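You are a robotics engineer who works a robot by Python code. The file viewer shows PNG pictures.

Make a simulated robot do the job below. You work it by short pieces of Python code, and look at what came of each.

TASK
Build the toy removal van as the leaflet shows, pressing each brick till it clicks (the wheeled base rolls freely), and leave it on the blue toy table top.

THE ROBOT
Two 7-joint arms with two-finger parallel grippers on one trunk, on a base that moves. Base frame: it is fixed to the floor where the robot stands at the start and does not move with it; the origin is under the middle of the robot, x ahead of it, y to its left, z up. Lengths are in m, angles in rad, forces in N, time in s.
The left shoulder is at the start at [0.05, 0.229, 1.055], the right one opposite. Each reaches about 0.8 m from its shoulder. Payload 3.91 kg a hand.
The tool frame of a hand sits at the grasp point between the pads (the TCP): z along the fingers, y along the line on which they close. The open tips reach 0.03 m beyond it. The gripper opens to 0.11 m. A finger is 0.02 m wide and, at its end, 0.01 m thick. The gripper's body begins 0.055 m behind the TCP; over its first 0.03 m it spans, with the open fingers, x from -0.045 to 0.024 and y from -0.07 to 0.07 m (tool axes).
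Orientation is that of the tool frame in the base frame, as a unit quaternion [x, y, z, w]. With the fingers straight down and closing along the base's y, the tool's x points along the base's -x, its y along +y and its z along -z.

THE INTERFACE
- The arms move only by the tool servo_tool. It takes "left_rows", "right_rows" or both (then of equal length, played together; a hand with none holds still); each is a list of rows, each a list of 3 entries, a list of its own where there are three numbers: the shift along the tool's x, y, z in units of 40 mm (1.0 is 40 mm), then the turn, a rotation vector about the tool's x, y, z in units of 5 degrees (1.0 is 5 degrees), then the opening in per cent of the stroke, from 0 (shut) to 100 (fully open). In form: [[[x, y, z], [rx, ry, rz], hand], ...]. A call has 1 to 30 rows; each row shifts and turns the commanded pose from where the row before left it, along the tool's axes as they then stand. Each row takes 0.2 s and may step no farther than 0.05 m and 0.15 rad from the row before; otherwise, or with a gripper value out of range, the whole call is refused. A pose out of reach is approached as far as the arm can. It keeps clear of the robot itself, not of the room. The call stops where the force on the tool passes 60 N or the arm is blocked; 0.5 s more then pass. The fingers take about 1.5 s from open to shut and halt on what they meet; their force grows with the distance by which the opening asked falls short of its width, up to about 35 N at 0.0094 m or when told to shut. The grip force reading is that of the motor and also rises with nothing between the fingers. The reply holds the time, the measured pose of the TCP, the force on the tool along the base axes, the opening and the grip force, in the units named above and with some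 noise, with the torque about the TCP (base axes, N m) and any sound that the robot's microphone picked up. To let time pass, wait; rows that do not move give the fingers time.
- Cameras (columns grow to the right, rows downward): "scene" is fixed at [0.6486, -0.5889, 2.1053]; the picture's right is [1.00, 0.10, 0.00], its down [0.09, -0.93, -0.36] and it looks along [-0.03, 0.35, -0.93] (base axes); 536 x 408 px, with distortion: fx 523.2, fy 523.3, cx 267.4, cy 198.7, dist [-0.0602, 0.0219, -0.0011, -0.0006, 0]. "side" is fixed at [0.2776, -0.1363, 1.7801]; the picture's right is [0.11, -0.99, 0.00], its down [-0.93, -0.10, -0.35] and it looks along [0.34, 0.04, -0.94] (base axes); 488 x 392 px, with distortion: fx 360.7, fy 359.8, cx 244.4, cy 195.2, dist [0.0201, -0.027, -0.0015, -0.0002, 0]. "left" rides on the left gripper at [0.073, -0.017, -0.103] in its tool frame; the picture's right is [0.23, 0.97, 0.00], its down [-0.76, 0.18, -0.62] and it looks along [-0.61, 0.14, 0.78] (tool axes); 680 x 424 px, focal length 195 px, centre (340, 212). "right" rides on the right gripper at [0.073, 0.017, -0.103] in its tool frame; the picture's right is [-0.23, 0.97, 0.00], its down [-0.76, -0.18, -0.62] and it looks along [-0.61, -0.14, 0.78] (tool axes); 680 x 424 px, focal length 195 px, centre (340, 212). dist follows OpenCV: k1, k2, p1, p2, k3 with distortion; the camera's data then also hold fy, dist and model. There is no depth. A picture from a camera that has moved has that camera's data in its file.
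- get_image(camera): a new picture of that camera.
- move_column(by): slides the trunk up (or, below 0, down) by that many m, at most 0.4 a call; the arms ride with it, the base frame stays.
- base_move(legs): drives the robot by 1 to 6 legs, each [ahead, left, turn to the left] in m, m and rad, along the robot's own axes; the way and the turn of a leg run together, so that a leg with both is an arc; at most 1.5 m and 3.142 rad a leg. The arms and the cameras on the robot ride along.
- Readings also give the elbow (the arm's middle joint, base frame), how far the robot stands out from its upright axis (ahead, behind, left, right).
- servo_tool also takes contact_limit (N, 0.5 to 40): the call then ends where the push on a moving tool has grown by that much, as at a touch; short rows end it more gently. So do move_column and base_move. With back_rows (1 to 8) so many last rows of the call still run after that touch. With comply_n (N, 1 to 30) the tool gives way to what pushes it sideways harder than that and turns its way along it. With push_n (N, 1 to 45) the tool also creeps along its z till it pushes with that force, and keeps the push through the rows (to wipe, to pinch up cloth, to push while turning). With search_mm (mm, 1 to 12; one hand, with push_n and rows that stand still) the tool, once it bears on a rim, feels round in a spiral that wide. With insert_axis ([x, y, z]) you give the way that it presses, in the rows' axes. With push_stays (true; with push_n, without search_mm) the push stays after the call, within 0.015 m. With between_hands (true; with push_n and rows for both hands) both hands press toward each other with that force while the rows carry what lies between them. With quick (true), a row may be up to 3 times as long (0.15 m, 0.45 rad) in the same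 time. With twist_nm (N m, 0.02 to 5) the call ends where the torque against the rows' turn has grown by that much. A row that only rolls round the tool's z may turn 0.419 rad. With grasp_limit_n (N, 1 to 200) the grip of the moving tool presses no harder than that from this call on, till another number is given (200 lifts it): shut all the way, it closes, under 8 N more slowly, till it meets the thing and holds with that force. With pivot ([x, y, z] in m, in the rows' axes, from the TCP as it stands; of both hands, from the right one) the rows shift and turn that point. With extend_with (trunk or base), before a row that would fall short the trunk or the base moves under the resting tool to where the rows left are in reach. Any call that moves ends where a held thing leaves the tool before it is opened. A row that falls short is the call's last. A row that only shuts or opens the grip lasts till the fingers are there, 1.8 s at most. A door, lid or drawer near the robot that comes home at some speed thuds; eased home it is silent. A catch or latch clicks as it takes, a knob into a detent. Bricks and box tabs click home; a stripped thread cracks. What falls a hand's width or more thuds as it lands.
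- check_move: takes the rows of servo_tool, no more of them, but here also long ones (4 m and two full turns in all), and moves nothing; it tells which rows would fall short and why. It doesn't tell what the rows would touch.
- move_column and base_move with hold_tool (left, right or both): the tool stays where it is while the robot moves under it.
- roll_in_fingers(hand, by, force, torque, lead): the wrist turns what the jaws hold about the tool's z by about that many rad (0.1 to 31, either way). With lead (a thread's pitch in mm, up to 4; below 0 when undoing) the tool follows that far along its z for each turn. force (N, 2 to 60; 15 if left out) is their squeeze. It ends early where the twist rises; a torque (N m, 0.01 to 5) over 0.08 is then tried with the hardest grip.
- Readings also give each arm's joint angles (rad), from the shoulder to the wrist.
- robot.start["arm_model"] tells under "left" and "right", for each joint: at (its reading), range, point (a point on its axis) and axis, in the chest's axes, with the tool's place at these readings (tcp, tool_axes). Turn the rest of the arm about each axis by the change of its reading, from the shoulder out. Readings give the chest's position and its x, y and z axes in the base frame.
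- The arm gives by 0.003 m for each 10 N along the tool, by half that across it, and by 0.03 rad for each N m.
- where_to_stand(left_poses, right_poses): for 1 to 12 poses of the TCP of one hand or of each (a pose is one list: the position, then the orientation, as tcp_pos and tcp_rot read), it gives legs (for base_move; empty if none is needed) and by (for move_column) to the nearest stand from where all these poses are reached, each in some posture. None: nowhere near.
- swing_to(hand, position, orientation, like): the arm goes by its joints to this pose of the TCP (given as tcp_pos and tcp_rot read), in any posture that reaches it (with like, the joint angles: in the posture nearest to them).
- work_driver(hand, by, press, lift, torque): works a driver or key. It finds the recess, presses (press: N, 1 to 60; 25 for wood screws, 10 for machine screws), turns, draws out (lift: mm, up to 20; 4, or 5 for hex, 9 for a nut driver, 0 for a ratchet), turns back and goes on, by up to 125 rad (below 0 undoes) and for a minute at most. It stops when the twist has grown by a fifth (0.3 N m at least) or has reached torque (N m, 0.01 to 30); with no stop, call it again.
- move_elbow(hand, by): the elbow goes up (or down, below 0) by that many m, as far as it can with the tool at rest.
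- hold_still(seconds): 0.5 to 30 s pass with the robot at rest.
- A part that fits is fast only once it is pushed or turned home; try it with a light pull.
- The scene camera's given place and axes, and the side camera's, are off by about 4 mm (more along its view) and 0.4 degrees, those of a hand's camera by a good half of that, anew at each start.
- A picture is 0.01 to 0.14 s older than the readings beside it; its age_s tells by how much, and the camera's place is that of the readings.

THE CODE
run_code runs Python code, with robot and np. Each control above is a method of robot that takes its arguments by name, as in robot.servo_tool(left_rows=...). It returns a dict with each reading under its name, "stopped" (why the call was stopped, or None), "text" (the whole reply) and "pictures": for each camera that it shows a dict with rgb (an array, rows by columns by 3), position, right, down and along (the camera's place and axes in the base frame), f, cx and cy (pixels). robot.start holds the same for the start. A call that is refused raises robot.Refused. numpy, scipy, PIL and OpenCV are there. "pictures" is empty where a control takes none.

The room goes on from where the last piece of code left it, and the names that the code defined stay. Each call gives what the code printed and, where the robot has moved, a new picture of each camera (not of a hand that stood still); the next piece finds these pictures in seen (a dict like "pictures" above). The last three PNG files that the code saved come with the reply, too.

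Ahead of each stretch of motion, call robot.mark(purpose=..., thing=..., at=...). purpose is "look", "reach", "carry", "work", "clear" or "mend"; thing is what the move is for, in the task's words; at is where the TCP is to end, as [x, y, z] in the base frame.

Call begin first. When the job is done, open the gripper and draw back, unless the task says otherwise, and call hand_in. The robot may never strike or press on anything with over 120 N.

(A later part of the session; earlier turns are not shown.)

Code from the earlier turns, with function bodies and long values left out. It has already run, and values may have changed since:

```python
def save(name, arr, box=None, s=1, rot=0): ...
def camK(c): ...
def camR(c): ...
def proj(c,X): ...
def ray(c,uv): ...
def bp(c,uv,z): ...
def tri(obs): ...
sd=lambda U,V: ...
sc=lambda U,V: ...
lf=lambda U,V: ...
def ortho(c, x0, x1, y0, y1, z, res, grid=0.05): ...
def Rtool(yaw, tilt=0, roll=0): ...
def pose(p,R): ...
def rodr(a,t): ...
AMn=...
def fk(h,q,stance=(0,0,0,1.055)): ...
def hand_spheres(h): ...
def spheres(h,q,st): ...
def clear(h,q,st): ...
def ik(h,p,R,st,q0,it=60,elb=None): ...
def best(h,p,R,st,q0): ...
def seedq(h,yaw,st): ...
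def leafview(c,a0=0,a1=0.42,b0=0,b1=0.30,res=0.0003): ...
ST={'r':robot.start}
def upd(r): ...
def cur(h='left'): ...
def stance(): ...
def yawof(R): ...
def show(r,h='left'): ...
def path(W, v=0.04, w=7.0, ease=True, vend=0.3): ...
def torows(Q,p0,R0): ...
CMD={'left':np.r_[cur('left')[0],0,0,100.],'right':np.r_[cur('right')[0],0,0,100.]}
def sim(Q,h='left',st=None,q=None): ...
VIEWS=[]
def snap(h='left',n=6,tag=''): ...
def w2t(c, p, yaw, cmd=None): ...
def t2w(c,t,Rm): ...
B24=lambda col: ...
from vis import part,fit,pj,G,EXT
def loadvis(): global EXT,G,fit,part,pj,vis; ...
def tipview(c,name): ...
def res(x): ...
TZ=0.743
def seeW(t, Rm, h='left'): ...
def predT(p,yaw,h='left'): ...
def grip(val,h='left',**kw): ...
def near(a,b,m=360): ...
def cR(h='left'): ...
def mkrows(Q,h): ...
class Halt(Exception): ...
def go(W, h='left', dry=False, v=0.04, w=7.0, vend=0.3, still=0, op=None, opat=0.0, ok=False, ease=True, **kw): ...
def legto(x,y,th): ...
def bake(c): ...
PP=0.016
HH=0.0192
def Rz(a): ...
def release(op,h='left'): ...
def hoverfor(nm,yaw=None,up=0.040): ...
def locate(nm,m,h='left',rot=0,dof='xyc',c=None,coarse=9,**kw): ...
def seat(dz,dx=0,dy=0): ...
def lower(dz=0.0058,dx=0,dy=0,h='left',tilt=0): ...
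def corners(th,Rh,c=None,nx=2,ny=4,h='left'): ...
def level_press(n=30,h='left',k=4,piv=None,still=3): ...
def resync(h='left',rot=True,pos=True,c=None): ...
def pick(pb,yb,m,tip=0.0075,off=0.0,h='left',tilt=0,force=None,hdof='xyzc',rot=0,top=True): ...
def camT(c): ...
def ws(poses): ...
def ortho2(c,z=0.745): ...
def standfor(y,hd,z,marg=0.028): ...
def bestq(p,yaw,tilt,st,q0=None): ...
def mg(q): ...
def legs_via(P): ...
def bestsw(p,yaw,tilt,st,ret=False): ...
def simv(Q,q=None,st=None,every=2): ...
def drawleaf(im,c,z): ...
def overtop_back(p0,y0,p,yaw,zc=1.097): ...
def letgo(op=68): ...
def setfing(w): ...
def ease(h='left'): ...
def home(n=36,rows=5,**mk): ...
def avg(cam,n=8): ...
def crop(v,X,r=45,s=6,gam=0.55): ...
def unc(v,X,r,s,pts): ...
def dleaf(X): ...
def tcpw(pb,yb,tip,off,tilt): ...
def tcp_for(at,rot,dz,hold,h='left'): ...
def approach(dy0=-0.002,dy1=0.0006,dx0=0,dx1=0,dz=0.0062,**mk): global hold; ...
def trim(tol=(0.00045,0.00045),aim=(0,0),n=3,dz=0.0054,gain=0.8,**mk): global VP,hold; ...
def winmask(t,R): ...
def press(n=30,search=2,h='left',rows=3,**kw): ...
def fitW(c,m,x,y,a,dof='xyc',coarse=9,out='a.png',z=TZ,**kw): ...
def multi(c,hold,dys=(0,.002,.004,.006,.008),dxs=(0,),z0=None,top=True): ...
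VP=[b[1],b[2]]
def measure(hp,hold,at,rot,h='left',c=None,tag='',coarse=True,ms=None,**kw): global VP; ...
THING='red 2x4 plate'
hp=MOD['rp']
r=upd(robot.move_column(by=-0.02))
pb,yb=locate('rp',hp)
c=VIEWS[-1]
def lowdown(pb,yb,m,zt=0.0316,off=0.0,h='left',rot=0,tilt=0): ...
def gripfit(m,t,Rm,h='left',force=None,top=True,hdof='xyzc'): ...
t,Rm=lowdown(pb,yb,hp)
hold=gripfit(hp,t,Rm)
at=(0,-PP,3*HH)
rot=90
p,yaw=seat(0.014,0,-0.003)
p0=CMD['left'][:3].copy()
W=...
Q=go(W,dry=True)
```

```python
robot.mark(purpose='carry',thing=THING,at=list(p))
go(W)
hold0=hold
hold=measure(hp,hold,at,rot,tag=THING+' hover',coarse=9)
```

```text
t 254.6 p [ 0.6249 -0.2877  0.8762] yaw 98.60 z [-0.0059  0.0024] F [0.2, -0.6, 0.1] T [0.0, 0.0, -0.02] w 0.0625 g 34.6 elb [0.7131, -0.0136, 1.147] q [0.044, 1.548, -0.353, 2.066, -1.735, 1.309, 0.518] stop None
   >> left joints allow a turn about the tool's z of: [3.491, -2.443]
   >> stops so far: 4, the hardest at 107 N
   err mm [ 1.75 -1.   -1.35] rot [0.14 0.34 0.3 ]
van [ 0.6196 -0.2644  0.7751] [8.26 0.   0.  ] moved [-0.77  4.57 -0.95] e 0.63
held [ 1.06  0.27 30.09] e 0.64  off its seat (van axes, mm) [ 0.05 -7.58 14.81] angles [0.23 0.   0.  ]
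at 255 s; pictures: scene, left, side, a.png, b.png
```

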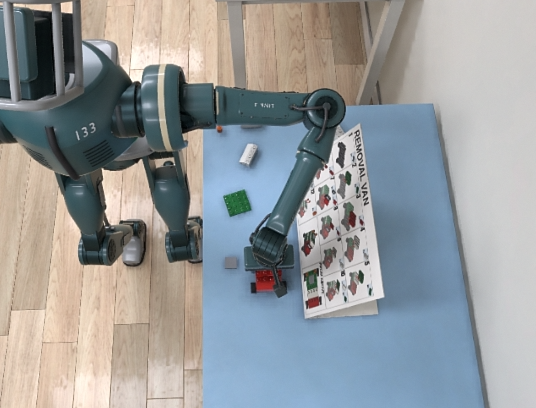

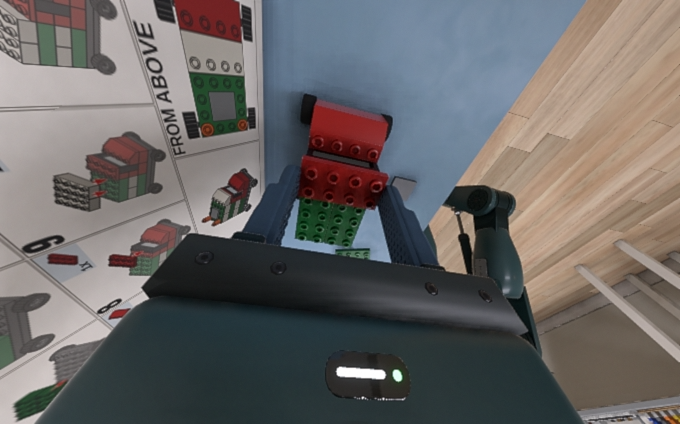

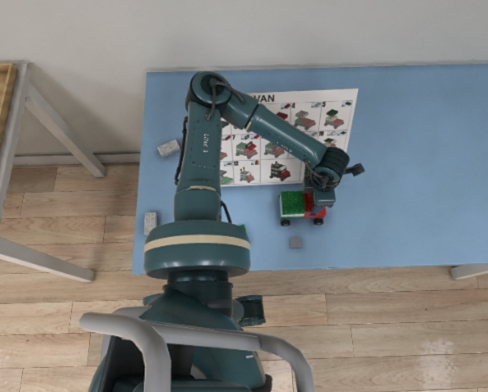

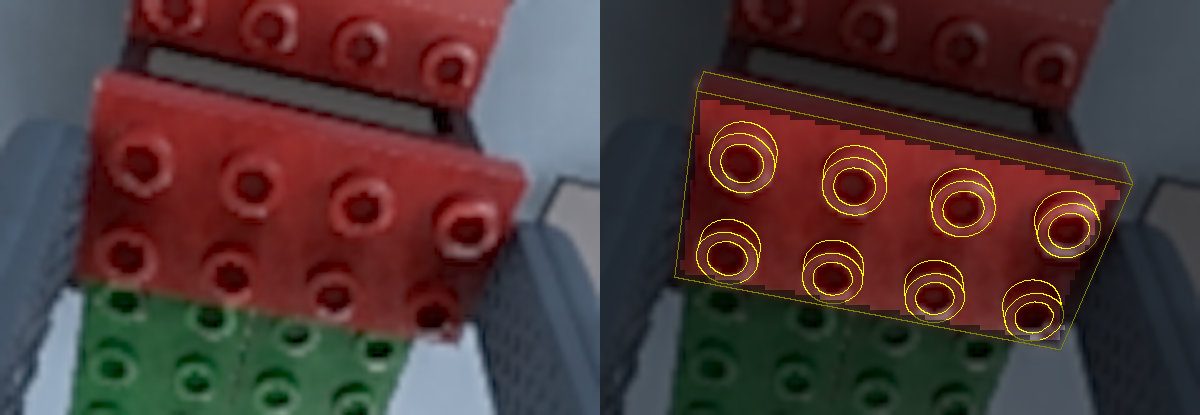

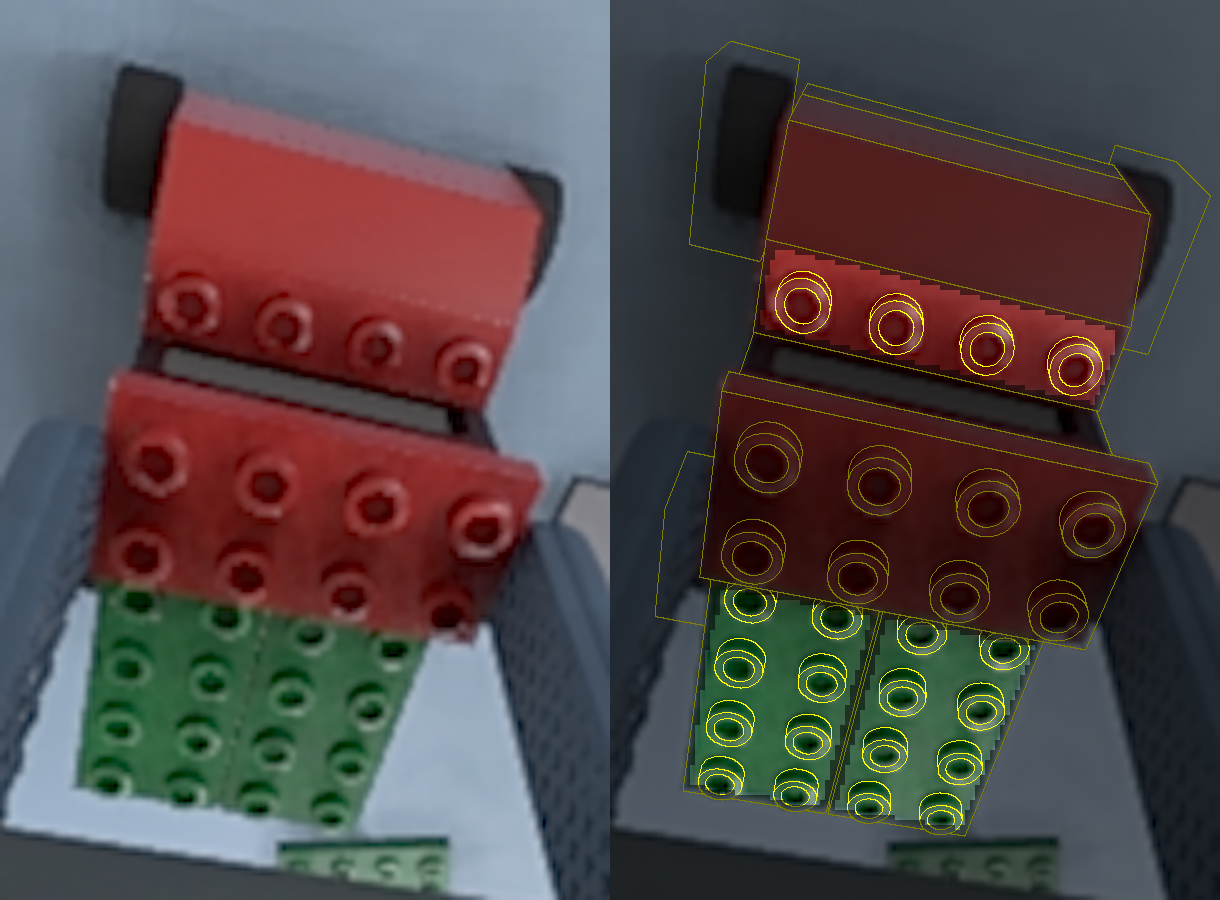

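```python
approach(0,0.0002,dz=0.0058,hdof='')
if trim(tol=(.0004,.0004),aim=(0,0.0002),n=4,hdof='',dz=0.0055): ok=home(36,7)
```

```text
t 256.0 p [ 0.6233 -0.281   0.8681] yaw 98.03 z [-0.0072  0.0009] F [0.5, -0.5, 0.4] T [0.0, 0.0, 0.0] w 0.0625 g 34.7 elb [0.7118, -0.0149, 1.1581] q [0.01, 1.588, -0.384, 2.084, -1.738, 1.236, 0.525] stop None
   >> left joints allow a turn about the tool's z of: [3.491, -2.443]
   >> stops so far: 4, the hardest at 107 N
   err mm [ 1.31 -2.   -0.44] rot [ 0.05  0.41 -0.04]
van [ 0.62   -0.2652  0.7759] [8.51 0.   0.  ] moved [ 0.35 -0.75  0.82] e 0.60
held [ 1.06  0.27 30.09] e 0.00  off its seat (van axes, mm) [-0.31  0.99  4.98] angles [-0.25  0.    0.  ]
t 256.2 p [ 0.6233 -0.281   0.8681] yaw 98.03 z [-0.0072  0.0009] F [0.1, 0.5, 0.6] T [0.01, 0.02, -0.02] w 0.0625 g 34.8 elb [0.7118, -0.0149, 1.1581] q [0.01, 1.588, -0.384, 2.084, -1.74, 1.236, 0.525] stop None
   >> left joints allow a turn about the tool's z of: [3.491, -2.443]
   >> stops so far: 4, the hardest at 107 N
   err mm [ 0.97 -1.41 -0.81] rot [ 0.05  0.41 -0.04]
van [ 0.6204 -0.2659  0.7763] [8.54 0.   0.  ] moved [ 0.43 -0.68  0.42] e 0.60
held [ 1.06  0.27 30.09] e 0.00  off its seat (van axes, mm) [-0.39  1.1   4.93] angles [-0.28  0.    0.  ]
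t 256.8 p [ 0.6246 -0.2821  0.8685] yaw 98.03 z [-0.0072  0.0009] F [0.1, 0.2, -1.1] T [-0.02, 0.02, 0.01] w 0.0625 g 35.1 elb [0.709, -0.0114, 1.1569] q [0.014, 1.583, -0.38, 2.079, -1.738, 1.244, 0.52] stop None
   >> left joints allow a turn about the tool's z of: [3.491, -2.443]
   >> stops so far: 4, the hardest at 107 N
   err mm [ 1.85 -1.84 -0.81] rot [ 0.05  0.41 -0.04]
van [ 0.6195 -0.2653  0.7761] [8.51 0.   0.  ] moved [-0.89  0.61 -0.15] e 0.62
held [ 1.06  0.27 30.09] e 0.00  off its seat (van axes, mm) [ 0.72 -0.36  5.48] angles [-0.25  0.    0.  ]
t 257.3 p [ 0.6231 -0.282   0.8688] yaw 98.03 z [-0.0056 -0.0004] F [0.4, -0.3, -1.0] T [-0.04, 0.01, 0.01] w 0.0625 g 34.7 elb [0.7104, -0.012, 1.1566] q [0.012, 1.587, -0.382, 2.084, -1.738, 1.239, 0.525] stop None
   >> left joints allow a turn about the tool's z of: [3.491, -2.443]
   >> stops so far: 4, the hardest at 107 N
   err mm [ 0.99 -2.1  -0.51] rot [-0.02  0.32 -0.04]
van [ 0.62   -0.2656  0.7761] [8.54 0.   0.  ] moved [ 0.5  -0.36 -0.05] e 0.58
held [ 1.06  0.27 30.09] e 0.00  off its seat (van axes, mm) [-0.31  0.52  5.53] angles [-0.28  0.    0.  ]
t 259.2 p [ 0.6239 -0.2843  0.8598] yaw 98.03 z [ 0.0068 -0.0165] F [2.3, -0.2, 33.3] T [-0.01, -0.06, 0.09] w 0.0625 g 35.0 elb [0.7125, -0.0137, 1.1431] q [0.012, 1.541, -0.382, 2.066, -1.792, 1.25, 0.529] stop None
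   >> left joints allow a turn about the tool's z of: [3.491, -2.443]
   >> heard: click
   >> stops so far: 4, the hardest at 107 N
   moved mm [ 0.8 -2.3 -9. ] [2.06, 0.19, 24.33]
van [ 0.6205 -0.2678  0.7757] [8.37 0.   0.  ] moved [ 0.48 -2.13 -0.35] e 0.64
held [ 0.99  0.26 27.55] e 0.62  off its seat (van axes, mm) [ 0.04  0.37 -0.58] angles [-0.12  0.    0.  ]
CLICK
at 259 s; pictures: scene, left, side, a.png, b.png
```

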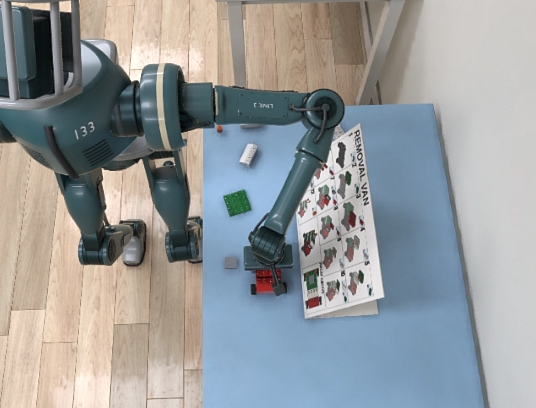

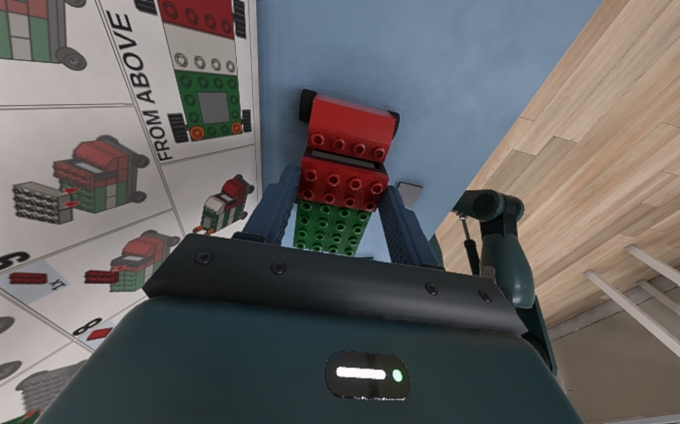

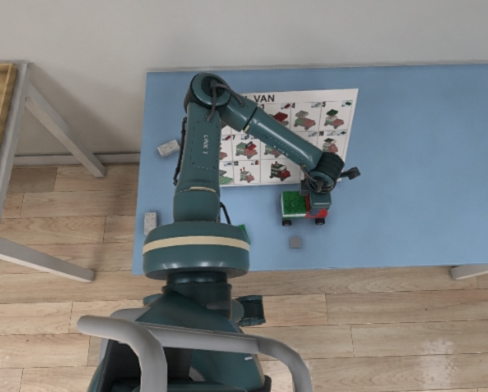

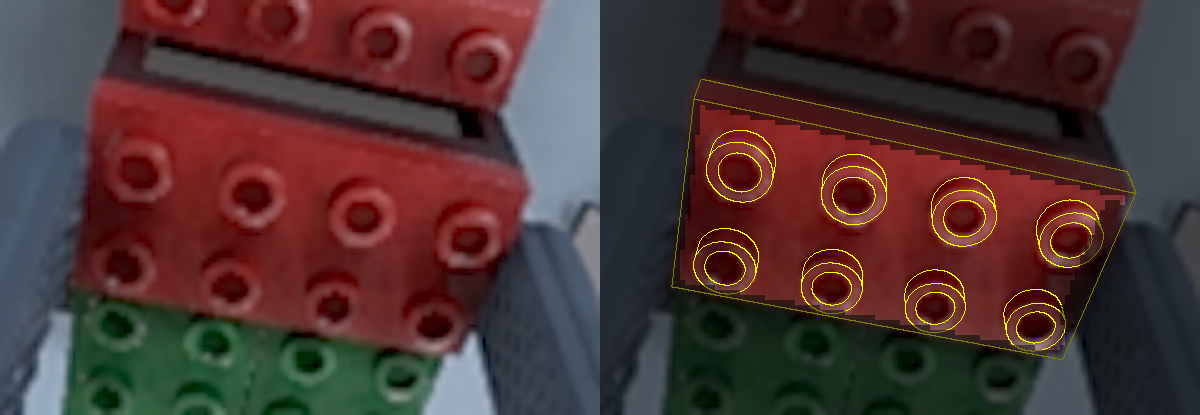

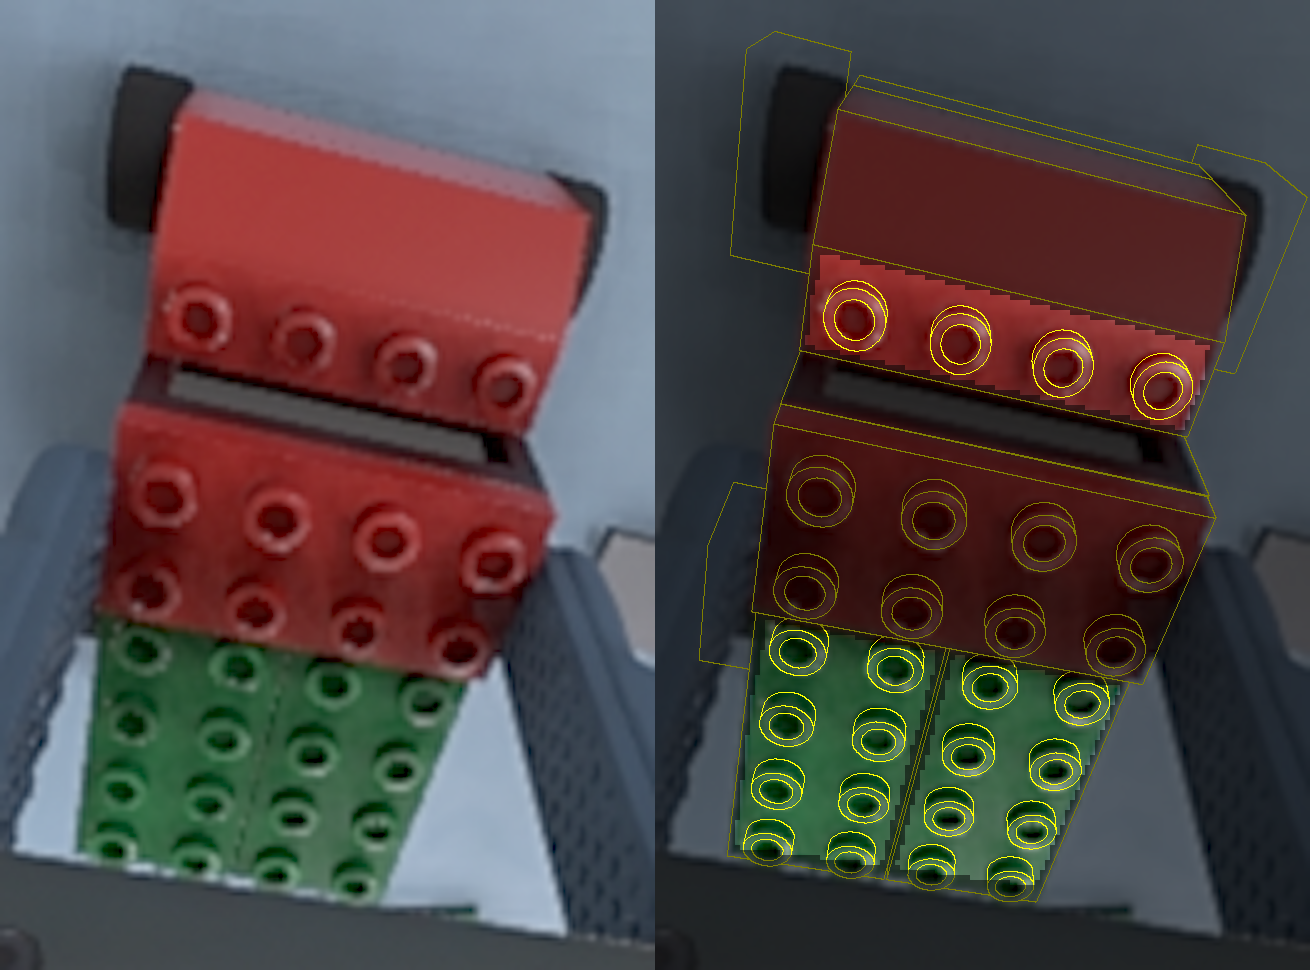

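```python
letgo(68); VP[0][2]=0.776
rng=AMn['left']['rng']; print(np.round(rng,2).tolist())
TG={'W2':((0.7825,0.162),34,0.778),'W4':((0.531,0.171),98.5,0.778),'ws':((0.533,0.063),-17.7,0.778),'gp':((0.518,-0.088),24.6,0.773),'tile':((0.522,-0.258),6,0.773),'o1':((0.44,0.134),10,0.78),'vanA':((0.617,-0.24),98.5,0.875),'vanL':((0.617,-0.23),8.5,0.895)}
def score(st,det=False):
    o={}
    for nm,(xy,y_,z_) in TG.items():
        best=-1
        az=np.degrees(np.arctan2(xy[1]-st[1],xy[0]-st[0])-st[2])
        for q0 in ([0.3,1.6,-1.0,2.0,-1.6,1.0,0],[1.2,1.6,-1.8,1.9,-1.8,0.9,0],[1.0,0.9,-1.3,1.8,-1.8,1.2,0]):
            q=np.array(q0,float); q[6]=np.clip(np.radians(y_-np.degrees(st[2])-az-110),-2.9,2.9); m=9
            for z in (z_,z_+0.06):
                q,e=ik('left',np.array([*xy,z]),Rtool(y_),st,q,it=40)
                m=min(m,-1 if e>1e-3 else min((q-rng[:,0]).min(),(rng[:,1]-q).min()), 10*clear('left',q,st))
            best=max(best,m)
        o[nm]=round(best,2)
    return o
for st in [(0.17,-0.026,-81,1.16),(0.07,-0.04,-81,1.16),(0.05,-0.04,-81,1.20),(0.09,-0.06,-60,1.18),(0.10,-0.08,-45,1.18),(0.14,-0.1,-25,1.17),(0.10,-0.1,-25,1.17),(0.13,-0.06,-50,1.2),(0.15,-0.1,-40,1.22)]:
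    print(st,score((st[0],st[1],np.radians(st[2]),st[3])))
```

```text
t 260.2 p [ 0.6229 -0.2808  0.8606] yaw 98.19 z [ 0.0045 -0.0039] F [1.8, 0.6, 1.8] T [-0.15, -0.28, 0.05] w 0.0625 g 34.8 elb [0.7122, -0.0114, 1.1495] q [0.009, 1.562, -0.389, 2.079, -1.775, 1.243, 0.534] stop None
   >> left joints allow a turn about the tool's z of: [3.491, -2.443]
   >> stops so far: 4, the hardest at 107 N
   moved mm [-1.   3.5  0.8] [0.94, -0.05, 11.29]
t 260.9 p [ 0.6228 -0.2822  0.8599] yaw 98.27 z [-0.0054 -0.0032] F [-0.5, -0.6, -0.2] T [0.01, 0.03, -0.04] w 0.0747 g 0.0 elb [0.7126, -0.0124, 1.1513] q [0.005, 1.562, -0.389, 2.077, -1.77, 1.236, 0.531] stop None
   >> left joints allow a turn about the tool's z of: [3.491, -2.443]
   >> stops so far: 4, the hardest at 107 N
[[-1.15, 2.97], [-0.4, 2.57], [-2.57, 2.57], [0.03, 2.51], [-2.86, 2.86], [-2.01, 2.01], [-3.0, 3.0]]
(0.17, -0.026, -81, 1.16) {'W2': np.float64(0.4), 'W4': -1, 'ws': -1, 'gp': -1, 'tile': np.float64(0.2), 'o1': -1, 'vanA': np.float64(0.25), 'vanL': np.float64(0.21)}
(0.07, -0.04, -81, 1.16) {'W2': np.float64(0.13), 'W4': -1, 'ws': np.float64(0.22), 'gp': np.float64(0.11), 'tile': np.float64(0.38), 'o1': -1, 'vanA': np.float64(0.52), 'vanL': np.float64(0.5)}
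(0.05, -0.04, -81, 1.2) {'W2': np.float64(0.02), 'W4': -1, 'ws': np.float64(0.12), 'gp': np.float64(0.25), 'tile': np.float64(0.5), 'o1': -1, 'vanA': np.float64(0.62), 'vanL': np.float64(0.59)}
(0.09, -0.06, -60, 1.18) {'W2': np.float64(0.4), 'W4': np.float64(0.3), 'ws': np.float64(0.16), 'gp': np.float64(0.18), 'tile': np.float64(0.56), 'o1': -1, 'vanA': np.float64(0.57), 'vanL': np.float64(0.52)}
(0.1, -0.08, -45, 1.18) {'W2': np.float64(0.4), 'W4': np.float64(0.29), 'ws': np.float64(0.2), 'gp': np.float64(0.28), 'tile': np.float64(0.71), 'o1': -1, 'vanA': np.float64(0.54), 'vanL': np.float64(0.49)}
(0.14, -0.1, -25, 1.17) {'W2': np.float64(0.4), 'W4': np.float64(0.26), 'ws': np.float64(0.23), 'gp': np.float64(0.37), 'tile': np.float64(0.63), 'o1': -1, 'vanA': np.float64(0.48), 'vanL': np.float64(0.45)}
(0.1, -0.1, -25, 1.17) {'W2': np.float64(0.4), 'W4': np.float64(0.39), 'ws': np.float64(0.36), 'gp': np.float64(0.49), 'tile': np.float64(0.65), 'o1': np.float64(0.07), 'vanA': np.float64(0.49), 'vanL': np.float64(0.46)}
(0.13, -0.06, -50, 1.2) {'W2': np.float64(0.4), 'W4': np.float64(0.21), 'ws': np.float64(0.12), 'gp': np.float64(0.22), 'tile': np.float64(0.66), 'o1': -1, 'vanA': np.float64(0.58), 'vanL': np.float64(0.54)}
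(0.15, -0.1, -40, 1.22) {'W2': np.float64(0.4), 'W4': np.float64(0.27), 'ws': np.float64(0.18), 'gp': np.float64(0.26), 'tile': np.float64(0.69), 'o1': -1, 'vanA': np.float64(0.6), 'vanL': np.float64(0.56)}
at 261 s; pictures: scene, left, side
```

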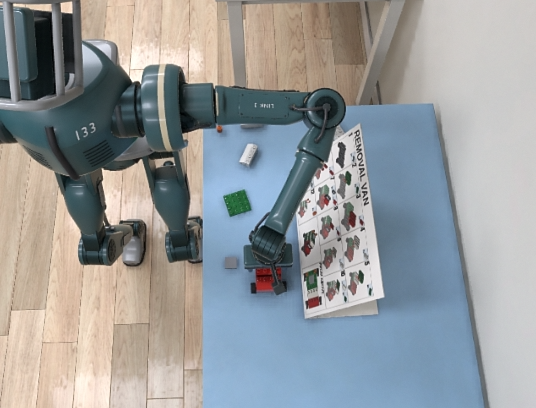

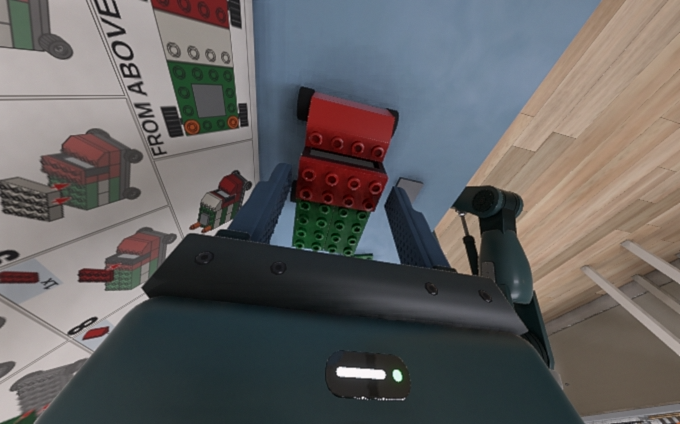

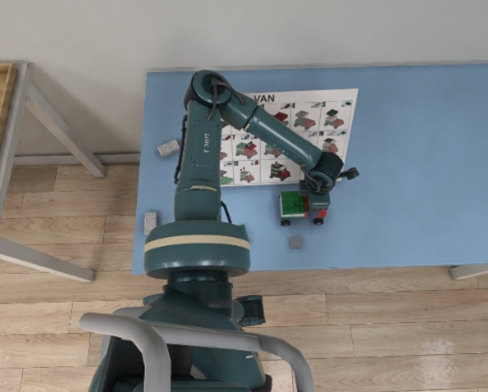

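```python
TG={'W2':((0.7825,0.162),34,0.778,0),'W4':((0.531,0.171),98.5,0.778,0),'ws':((0.533,0.063),-17.7,0.778,0),'gp':((0.518,-0.088),24.6,0.773,0),'o1':((0.44,0.134),40,0.78,0),'o2':((0.817,0.102),-81,0.78,-11),'vanA':((0.617,-0.24),98.5,0.875,0),'vanR':((0.63,-0.205),-81,0.90,-11)}
def score(st):
    o={}
    for nm,(xy,y_,z_,tl) in TG.items():
        best=-1
        az=np.degrees(np.arctan2(xy[1]-st[1],xy[0]-st[0])-st[2])
        for q0 in ([0.3,1.6,-1.0,2.0,-1.6,1.0,0],[1.2,1.6,-1.8,1.9,-1.8,0.9,0]):
            q=np.array(q0,float); q[6]=np.clip(np.radians(y_-np.degrees(st[2])-az-110),-2.9,2.9); m=9
            for z in (z_,z_+0.05):
                q,e=ik('left',np.array([*xy,z]),Rtool(y_,tl),st,q,it=40)
                m=min(m,-1 if e>1e-3 else min((q-rng[:,0]).min(),(rng[:,1]-q).min()), 10*clear('left',q,st))
            best=max(best,m)
        o[nm]=round(float(best),2)
    return o
for st in [(0.10,-0.1,-25,1.16),(0.08,-0.1,-30,1.16),(0.06,-0.08,-40,1.16),(0.08,-0.14,-35,1.16),(0.06,-0.10,-45,1.16),(0.10,-0.14,-25,1.16),(0.09,-0.11,-35,1.20),(0.10,-0.12,-30,1.22)]:
    print(st,score((st[0],st[1],np.radians(st[2]),st[3])))
print(ST['r']['robot x, y, heading'],ST['r']['stands out'])
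```

```text
(0.1, -0.1, -25, 1.16) {'W2': 0.4, 'W4': 0.39, 'ws': 0.36, 'gp': 0.49, 'o1': 0.07, 'o2': -1.0, 'vanA': 0.49, 'vanR': -1.0}
(0.08, -0.1, -30, 1.16) {'W2': 0.4, 'W4': 0.42, 'ws': 0.37, 'gp': 0.48, 'o1': 0.09, 'o2': -1.0, 'vanA': 0.5, 'vanR': -1.0}
(0.06, -0.08, -40, 1.16) {'W2': 0.4, 'W4': 0.41, 'ws': 0.34, 'gp': 0.44, 'o1': 0.08, 'o2': -1.0, 'vanA': 0.51, 'vanR': -1.0}
(0.08, -0.14, -35, 1.16) {'W2': 0.4, 'W4': 0.45, 'ws': 0.33, 'gp': 0.35, 'o1': 0.12, 'o2': -1.0, 'vanA': 0.51, 'vanR': -1.0}
(0.06, -0.1, -45, 1.16) {'W2': 0.4, 'W4': 0.42, 'ws': 0.31, 'gp': 0.34, 'o1': 0.1, 'o2': -1.0, 'vanA': 0.52, 'vanR': -1.0}
(0.1, -0.14, -25, 1.16) {'W2': 0.4, 'W4': 0.44, 'ws': 0.36, 'gp': 0.42, 'o1': 0.11, 'o2': -1.0, 'vanA': 0.49, 'vanR': -1.0}
(0.09, -0.11, -35, 1.2) {'W2': 0.4, 'W4': 0.45, 'ws': 0.37, 'gp': 0.44, 'o1': 0.14, 'o2': -1.0, 'vanA': 0.59, 'vanR': -1.0}
(0.1, -0.12, -30, 1.22) {'W2': 0.4, 'W4': 0.5, 'ws': 0.43, 'gp': 0.5, 'o1': 0.2, 'o2': -1.0, 'vanA': 0.62, 'vanR': -1.0}
[0.1727, -0.0264, -1.416] [0.422, 0.295, 0.599, 0.495]
at 261 s; pictures: none, as the robot has not moved
```

```python
def best_at(p,y_,tl,st,dz=0.05):
    best=(-1,None); az=np.degrees(np.arctan2(p[1]-st[1],p[0]-st[0])-st[2])
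    for q0 in ([0.3,1.6,-1.0,1.2,-1.6,1.0,0],[1.2,1.4,-1.8,1.2,-1.5,0.9,0],[1.2,0.8,-1.4,1.2,-1.5,1.2,0]):
        q=np.array(q0,float); q[6]=np.clip(np.radians(y_-np.degrees(st[2])-az-110),-2.9,2.9); m=9; cl=9
        for d in (0,dz):
            R=Rtool(y_,tl); q,e=ik('left',np.array(p)-R.apply([0,0,0.0285+d]),R,st,q,it=40)
            m=min(m,-1 if e>1e-3 else min((q-rng[:,0]).min(),(rng[:,1]-q).min())); cl=min(cl,clear('left',q,st))
            if d==0: qg=q.copy()
        if min(m,10*cl)>best[0]: best=(min(m,10*cl),round(float(m),2),round(float(cl),3),np.round(qg,2))
    return best
for st in [(0.10,-0.12,np.radians(-30),1.16),(0.10,-0.12,np.radians(-30),1.21)]:
  for y_ in (-45,-20,10,160,190,225,250):
    for tl in (0,-10,-16):
        b=best_at((0.817,0.097,TZ+0.008),y_,tl,st); print(st[3],y_,tl,b[1:])
```

```text
1.16 -45 0 (None,)
1.16 -45 -10 (None,)
1.16 -45 -16 (None,)
1.16 -20 0 (None,)
1.16 -20 -10 (None,)
1.16 -20 -16 (None,)
1.16 10 0 (0.3, -0.004, array([ 1.14,  0.87, -1.45,  0.63, -1.56,  1.22, -2.71]))
1.16 10 -10 (0.55, -0.007, array([ 1.11,  1.03, -1.5 ,  0.97, -1.7 ,  1.03, -2.45]))
1.16 10 -16 (0.7, -0.013, array([ 1.1 ,  1.09, -1.53,  1.11, -1.83,  0.94, -2.3 ]))
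1.16 160 0 (0.6, -0.004, array([ 1.14,  0.87, -1.45,  0.63, -1.56,  1.22, -0.09]))
1.16 160 -10 (None,)
1.16 160 -16 (None,)
1.16 190 0 (0.6, -0.004, array([ 1.14,  0.87, -1.45,  0.63, -1.56,  1.22,  0.44]))
1.16 190 -10 (None,)
1.16 190 -16 (None,)
1.16 225 0 (0.59, -0.004, array([ 1.14,  0.87, -1.45,  0.63, -1.56,  1.22,  1.05]))
1.16 225 -10 (None,)
1.16 225 -16 (None,)
1.16 250 0 (0.59, -0.004, array([ 1.14,  0.87, -1.45,  0.63, -1.56,  1.22,  1.48]))
1.16 250 -10 (0.26, 0.041, array([ 1.04,  0.73, -0.77,  0.29, -1.92,  1.38,  1.18]))
1.16 250 -16 (None,)
1.21 -45 0 (None,)
1.21 -45 -10 (None,)
1.21 -45 -16 (None,)
1.21 -20 0 (None,)
1.21 -20 -10 (None,)
1.21 -20 -16 (None,)
1.21 10 0 (0.08, -0.004, array([ 0.99,  0.64, -0.81,  0.25, -2.06,  1.22, -2.92]))
1.21 10 -10 (0.48, -0.007, array([ 1.02,  0.93, -1.49,  0.8 , -1.66,  0.94, -2.52]))
1.21 10 -16 (0.55, -0.013, array([ 0.67,  0.91, -0.84,  0.96, -2.15,  1.03, -2.45]))
1.21 160 0 (0.22, -0.004, array([ 0.99,  0.64, -0.81,  0.25, -2.06,  1.22, -0.3 ]))
1.21 160 -10 (None,)
1.21 160 -16 (None,)
1.21 190 0 (0.21, -0.004, array([ 0.99,  0.64, -0.81,  0.25, -2.06,  1.22,  0.22]))
1.21 190 -10 (None,)
1.21 190 -16 (None,)
1.21 225 0 (0.21, -0.004, array([ 0.99,  0.64, -0.81,  0.25, -2.06,  1.22,  0.83]))
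1.21 225 -10 (None,)
1.21 225 -16 (None,)
1.21 250 0 (0.21, -0.004, array([ 0.99,  0.64, -0.81,  0.25, -2.06,  1.22,  1.26]))
1.21 250 -10 (None,)
1.21 250 -16 (None,)
at 261 s; pictures: none, as the robot has not moved
```

```python
for st in [(0.10,-0.10,np.radians(-35),1.10),(0.10,-0.10,np.radians(-35),1.05)]:
  for y_ in (250,265,280):
    for tl in (-7,-11):
        b=best_at((0.817,0.097,TZ+0.008),y_,tl,st); print(st[3],y_,tl,b[1:])
for z in (1.16,1.21): print(score((0.10,-0.10,np.radians(-35),z)))
print(legs_via([(0.105,-0.05,-74),(0.10,-0.10,-35)]))
```

```text
1.1 250 -7 (0.39, 0.028, array([ 0.85,  1.02, -0.69,  0.84, -1.87,  1.51,  1.5 ]))
1.1 250 -11 (0.56, 0.044, array([ 1.16,  1.1 , -1.36,  0.77, -1.38,  1.34,  1.44]))
1.1 265 -7 (0.43, 0.028, array([ 0.81,  1.05, -0.69,  0.9 , -1.85,  1.47,  1.79]))
1.1 265 -11 (0.46, 0.04, array([ 0.81,  1.06, -0.69,  0.87, -1.76,  1.45,  1.74]))
1.1 280 -7 (0.47, 0.015, array([ 0.77,  1.07, -0.68,  0.96, -1.84,  1.44,  2.08]))
1.1 280 -11 (0.53, 0.026, array([ 0.75,  1.1 , -0.69,  0.96, -1.74,  1.39,  2.05]))
1.05 250 -7 (0.47, 0.028, array([ 1.27,  1.17, -1.38,  0.93, -1.49,  1.43,  1.57]))
1.05 250 -11 (0.45, 0.044, array([ 1.25,  1.16, -1.35,  0.86, -1.42,  1.44,  1.5 ]))
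1.05 265 -7 (0.5, 0.028, array([ 1.26,  1.2 , -1.38,  0.98, -1.49,  1.39,  1.85]))
1.05 265 -11 (0.52, 0.04, array([ 1.23,  1.21, -1.35,  0.95, -1.42,  1.37,  1.8 ]))
1.05 280 -7 (0.34, 0.015, array([ 0.82,  1.11, -0.62,  1.03, -1.86,  1.56,  2.12]))
1.05 280 -11 (0.4, 0.026, array([ 0.79,  1.14, -0.62,  1.04, -1.77,  1.5 ,  2.09]))
{'W2': 0.4, 'W4': 0.33, 'ws': 0.25, 'gp': 0.35, 'o1': -1.0, 'o2': -1.0, 'vanA': 0.5, 'vanR': -1.0}
{'W2': 0.4, 'W4': 0.42, 'ws': 0.36, 'gp': 0.45, 'o1': 0.13, 'o2': -1.0, 'vanA': 0.6, 'vanR': -1.0}
[[0.008474376007215357, -0.0712395608854618, 0.12445635352419604], [0.03854202247466948, -0.033753579100273066, 0.6806784082777886]]
at 261 s; pictures: none, as the robot has not moved
```

```python
robot.mark(purpose='clear',thing=THING,at=list(CMD['left'][:3]+[0,0,0.05]))
r=upd(robot.move_column(by=0.05)); show(r)
THING='white 2x4 brick'
robot.mark(purpose='reach',thing=THING,at=[0.59,0.05,0.91])
r=upd(robot.base_move(legs=legs_via([(0.105,-0.055,-73),(0.095,-0.11,-33)]))); show(r); print(r['robot x, y, heading'],r['chest position'])
c=snap('left',tag='after base 2'); resync(c=c); print(CMD['left'])
```

```text
t 262.1 p [ 0.6231 -0.2809  0.9104] yaw 98.27 z [-0.0054 -0.0032] F [0.4, 0.0, -0.4] T [0.03, 0.01, 0.0] w 0.0747 g 0.0 elb [0.7132, -0.0087, 1.1984] q [-0.202, 1.56, -0.178, 2.075, -1.768, 1.239, 0.527] stop None
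   >> stops so far: 4, the hardest at 107 N
t 265.1 p [0.585  0.0539 0.9103] yaw 145.81 z [-0.0031 -0.0032] F [-0.5, 0.3, 0.1] T [0.01, 0.03, -0.01] w 0.0747 g 0.1 elb [0.4427, 0.3022, 1.1903] q [-0.192, 1.536, -0.173, 2.073, -1.78, 1.271, 0.525] stop None
   >> stops so far: 4, the hardest at 107 N
[0.0906, -0.107, -0.585] [0.0899, -0.1089, 1.2095]
[5.85000000e-01 5.39000000e-02 9.10300000e-01 1.45761543e+02
 0.00000000e+00 6.80000000e+01]
at 265 s; pictures: scene, right, left, side
```

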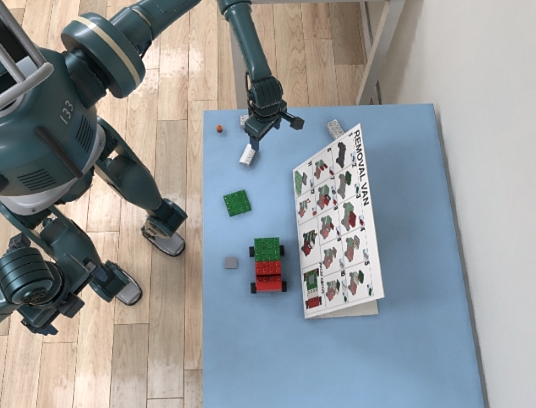

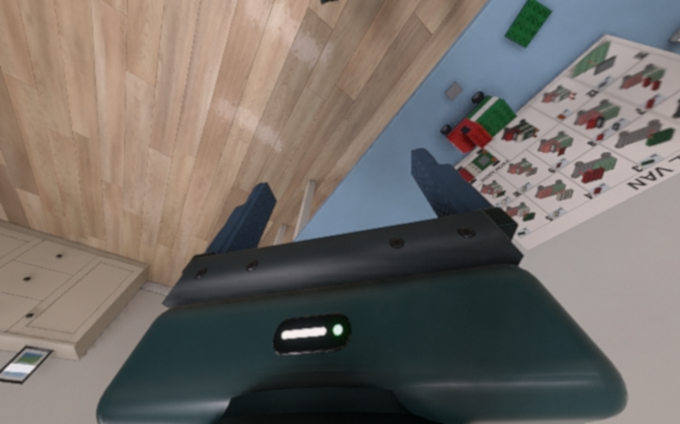

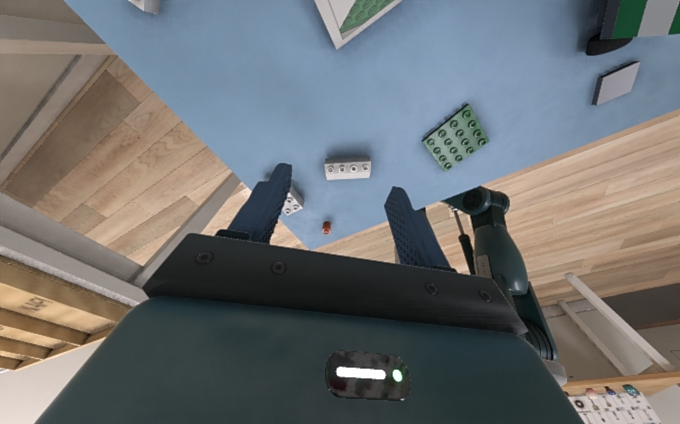

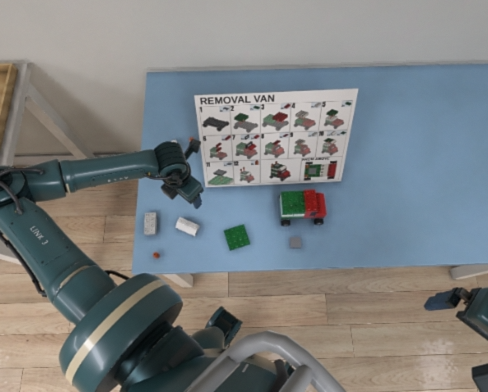

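```python
p,yaw=hoverfor('W4'); hp=B24('w')
W=[(0.55,0.14,0.865,112),(*p,yaw)]
Q=go(W+[(p[0],p[1],0.778,yaw)],dry=True); _=simv(Q)
if 'every row' in robot.check_move(left_rows=mkrows(Q,'left'))['text']:
    robot.mark(purpose='reach',thing=THING,at=list(p))
    go(W,op=74,opat=0.3)
    pb,yb=locate('W4',hp)
```

```text
10 rows; model (np.float64(0.117), 0, np.float64(0.0), array([-0.28,  1.68, -0.76,  1.92, -1.94,  0.57, -0.31]))
every row is in reach
0 [5.85000e-01 5.40000e-02 9.10000e-01 1.45762e+02] q [-0.18  1.52 -0.17  2.08 -1.79  1.29  0.52] elb [0.443 0.303 1.188] cl 0.117 e 0.0000
2 [5.77000e-01 7.70000e-02 9.06000e-01 1.37025e+02] q [-0.21  1.8  -0.35  2.1  -1.66  0.96  0.37] elb [0.452 0.289 1.269] cl 0.126 e 0.0000
4 [5.64000e-01 1.10000e-01 8.89000e-01 1.24104e+02] q [-0.17  1.9  -0.57  2.1  -1.65  0.77  0.1 ] elb [0.448 0.285 1.295] cl 0.139 e 0.0000
6 [  0.549   0.142   0.863 111.182] q [-0.18  1.92 -0.72  2.09 -1.7   0.62 -0.13] elb [0.448 0.283 1.299] cl 0.153 e 0.0000
8 [ 0.532  0.17   0.82  98.935] q [-0.25  1.84 -0.8   2.02 -1.84  0.51 -0.31] elb [0.451 0.289 1.274] cl 0.166 e 0.0000
10 [ 0.531  0.171  0.778 98.5  ] q [-0.28  1.68 -0.76  1.92 -1.94  0.57 -0.31] elb [0.445 0.302 1.225] cl 0.148 e 0.0000
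t 267.3 p [0.5287 0.1692 0.8104] yaw 98.60 z [-0.0028 -0.0002] F [-0.5, -0.1, -0.3] T [-0.01, 0.02, 0.0] w 0.0818 g 0.0 elb [0.4466, 0.2974, 1.2618] q [-0.246, 1.806, -0.803, 2.004, -1.871, 0.527, -0.304] stop None
   >> left joints allow a turn about the tool's z of: [4.014, -3.316]
   >> stops so far: 4, the hardest at 107 N
   err mm [-2.7 -1.9 -1.1] rot [-0.01  0.16  0.1 ]
W4 at [0.5315 0.1733 0.744 ] yaw 98.53 e 0.50 free z [0.5315 0.1733 0.744 ] gap 0.38
at 267 s; pictures: scene, left, side, a.png
```

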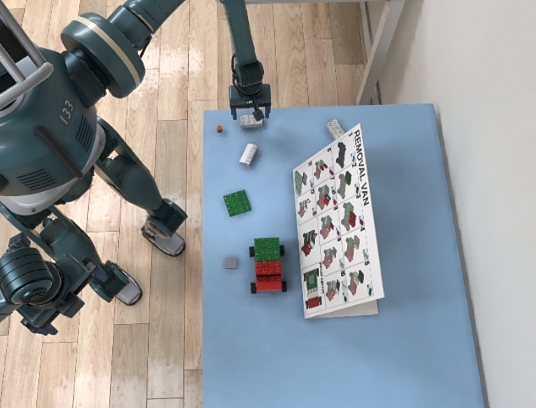

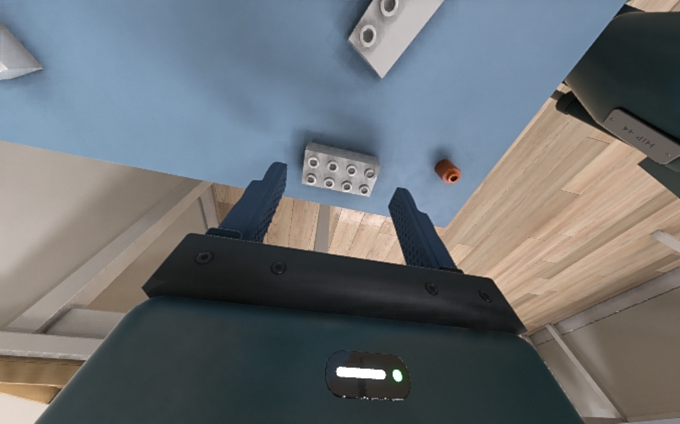

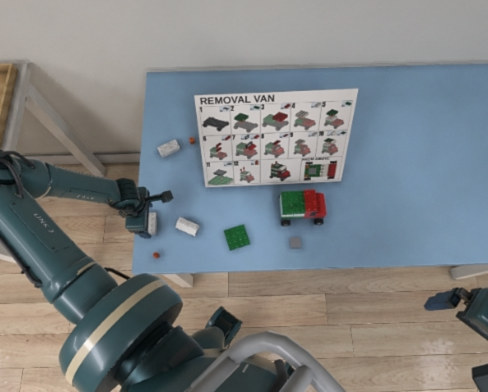

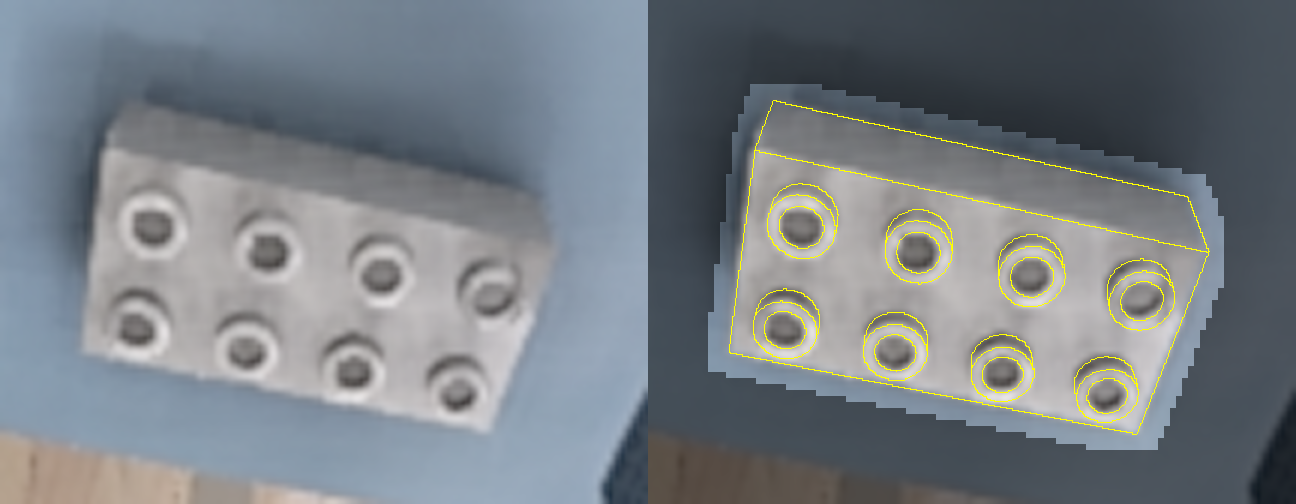

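```python
hold=pick(pb,yb,hp,tip=0.0065)
at=(0,PP,3*HH); rot=90
VP[0]=np.array([0.6205,-0.2655,0.776]); VP[1]=8.5
p,yaw=seat(0.017,0,0.006); p0=CMD['left'][:3].copy()
W=[(p0[0],p0[1]-0.003,p0[2]+0.035,CMD['left'][3]),(0.565,0.0,0.875,yaw),(0.603,-0.17,0.90,yaw),(p[0]-0.001,p[1]+0.012,p[2]+0.008,yaw),(*p,yaw)]
Q=go(W,dry=True); _=simv(Q,every=4)
if 'every row' in robot.check_move(left_rows=mkrows(Q,'left'))['text']:
    robot.mark(purpose='carry',thing=THING,at=list(p))
    go(W)
    hold0=hold
    hold=measure(hp,hold,at,rot,tag=THING+' hover',coarse=10)
```

```text
t 269.0 p [0.5308 0.1719 0.7781] yaw 98.60 z [-0.0028 -0.0002] F [0.4, 0.1, 0.6] T [-0.01, 0.04, 0.0] w 0.0818 g 0.1 elb [0.4453, 0.2998, 1.2241] q [-0.26, 1.681, -0.784, 1.916, -1.934, 0.564, -0.321] stop None
   >> left joints allow a turn about the tool's z of: [4.014, -3.316]
   >> stops so far: 4, the hardest at 107 N
   err mm [-0.7  -1.4  -0.88] rot [-0.01  0.16  0.07]
t 270.1 p [0.5306 0.1721 0.7781] yaw 98.60 z [-0.0028 -0.0002] F [0.1, -0.9, 0.0] T [-0.02, 0.02, 0.01] w 0.0624 g 34.8 elb [0.4453, 0.2998, 1.2241] q [-0.26, 1.681, -0.784, 1.916, -1.936, 0.564, -0.319] stop None
   >> left joints allow a turn about the tool's z of: [4.014, -3.316]
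   >> stops so far: 4, the hardest at 107 N
held [ 0.28  0.21 35.01] [98.73  0.    0.  ] e 0.52
14 rows; model (np.float64(0.088), 14, np.float64(0.0), array([ 0.8 ,  0.41, -0.76,  1.44, -2.34,  1.81, -0.21]))
every row is in reach
0 [ 0.532  0.173  0.779 98.527] q [-0.26  1.69 -0.78  1.92 -1.93  0.56 -0.32] elb [0.445 0.302 1.227] cl 0.150 e 0.0000
4 [5.4600e-01 9.1000e-02 8.5600e-01 9.8389e+01] q [-0.2   1.72 -0.52  2.12 -1.86  0.88 -0.21] elb [0.448 0.298 1.241] cl 0.114 e 0.0000
8 [ 5.7700e-01 -5.6000e-02  8.8700e-01  9.8293e+01] q [ 0.33  0.95 -0.49  2.   -2.13  1.73 -0.2 ] elb [0.459 0.218 1.039] cl 0.097 e 0.0000
12 [ 0.611 -0.203  0.898 98.293] q [ 0.73  0.53 -0.71  1.6  -2.3   1.86 -0.19] elb [0.5   0.067 1.015] cl 0.094 e 0.0000
14 [ 0.617 -0.243  0.886 98.293] q [ 0.8   0.41 -0.76  1.44 -2.34  1.81 -0.21] elb [0.501 0.028 1.018] cl 0.088 e 0.0000
t 273.4 p [ 0.6167 -0.2434  0.8838] yaw 98.60 z [-0.0028 -0.0002] F [0.3, 0.3, 0.2] T [0.04, 0.03, -0.01] w 0.0624 g 35.1 elb [0.5122, 0.0328, 1.0329] q [0.855, 0.464, -0.874, 1.433, -2.246, 1.749, -0.154] stop None
   >> left joints allow a turn about the tool's z of: [2.967, -3.491]
   >> stops so far: 4, the hardest at 107 N
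   err mm [-0.72  0.03 -1.81] rot [-0.01  0.16  0.31]
van [ 0.6213 -0.2664  0.7768] [8.27 0.   0.  ] moved [ 0.84 -0.87  0.84] e 0.62
held [ 0.36  0.28 35.13] e 0.56  off its seat (van axes, mm) [-0.86  6.9  16.04] angles [0.28 0.   0.  ]
at 273 s; pictures: scene, left, side, a.png, b.png
```

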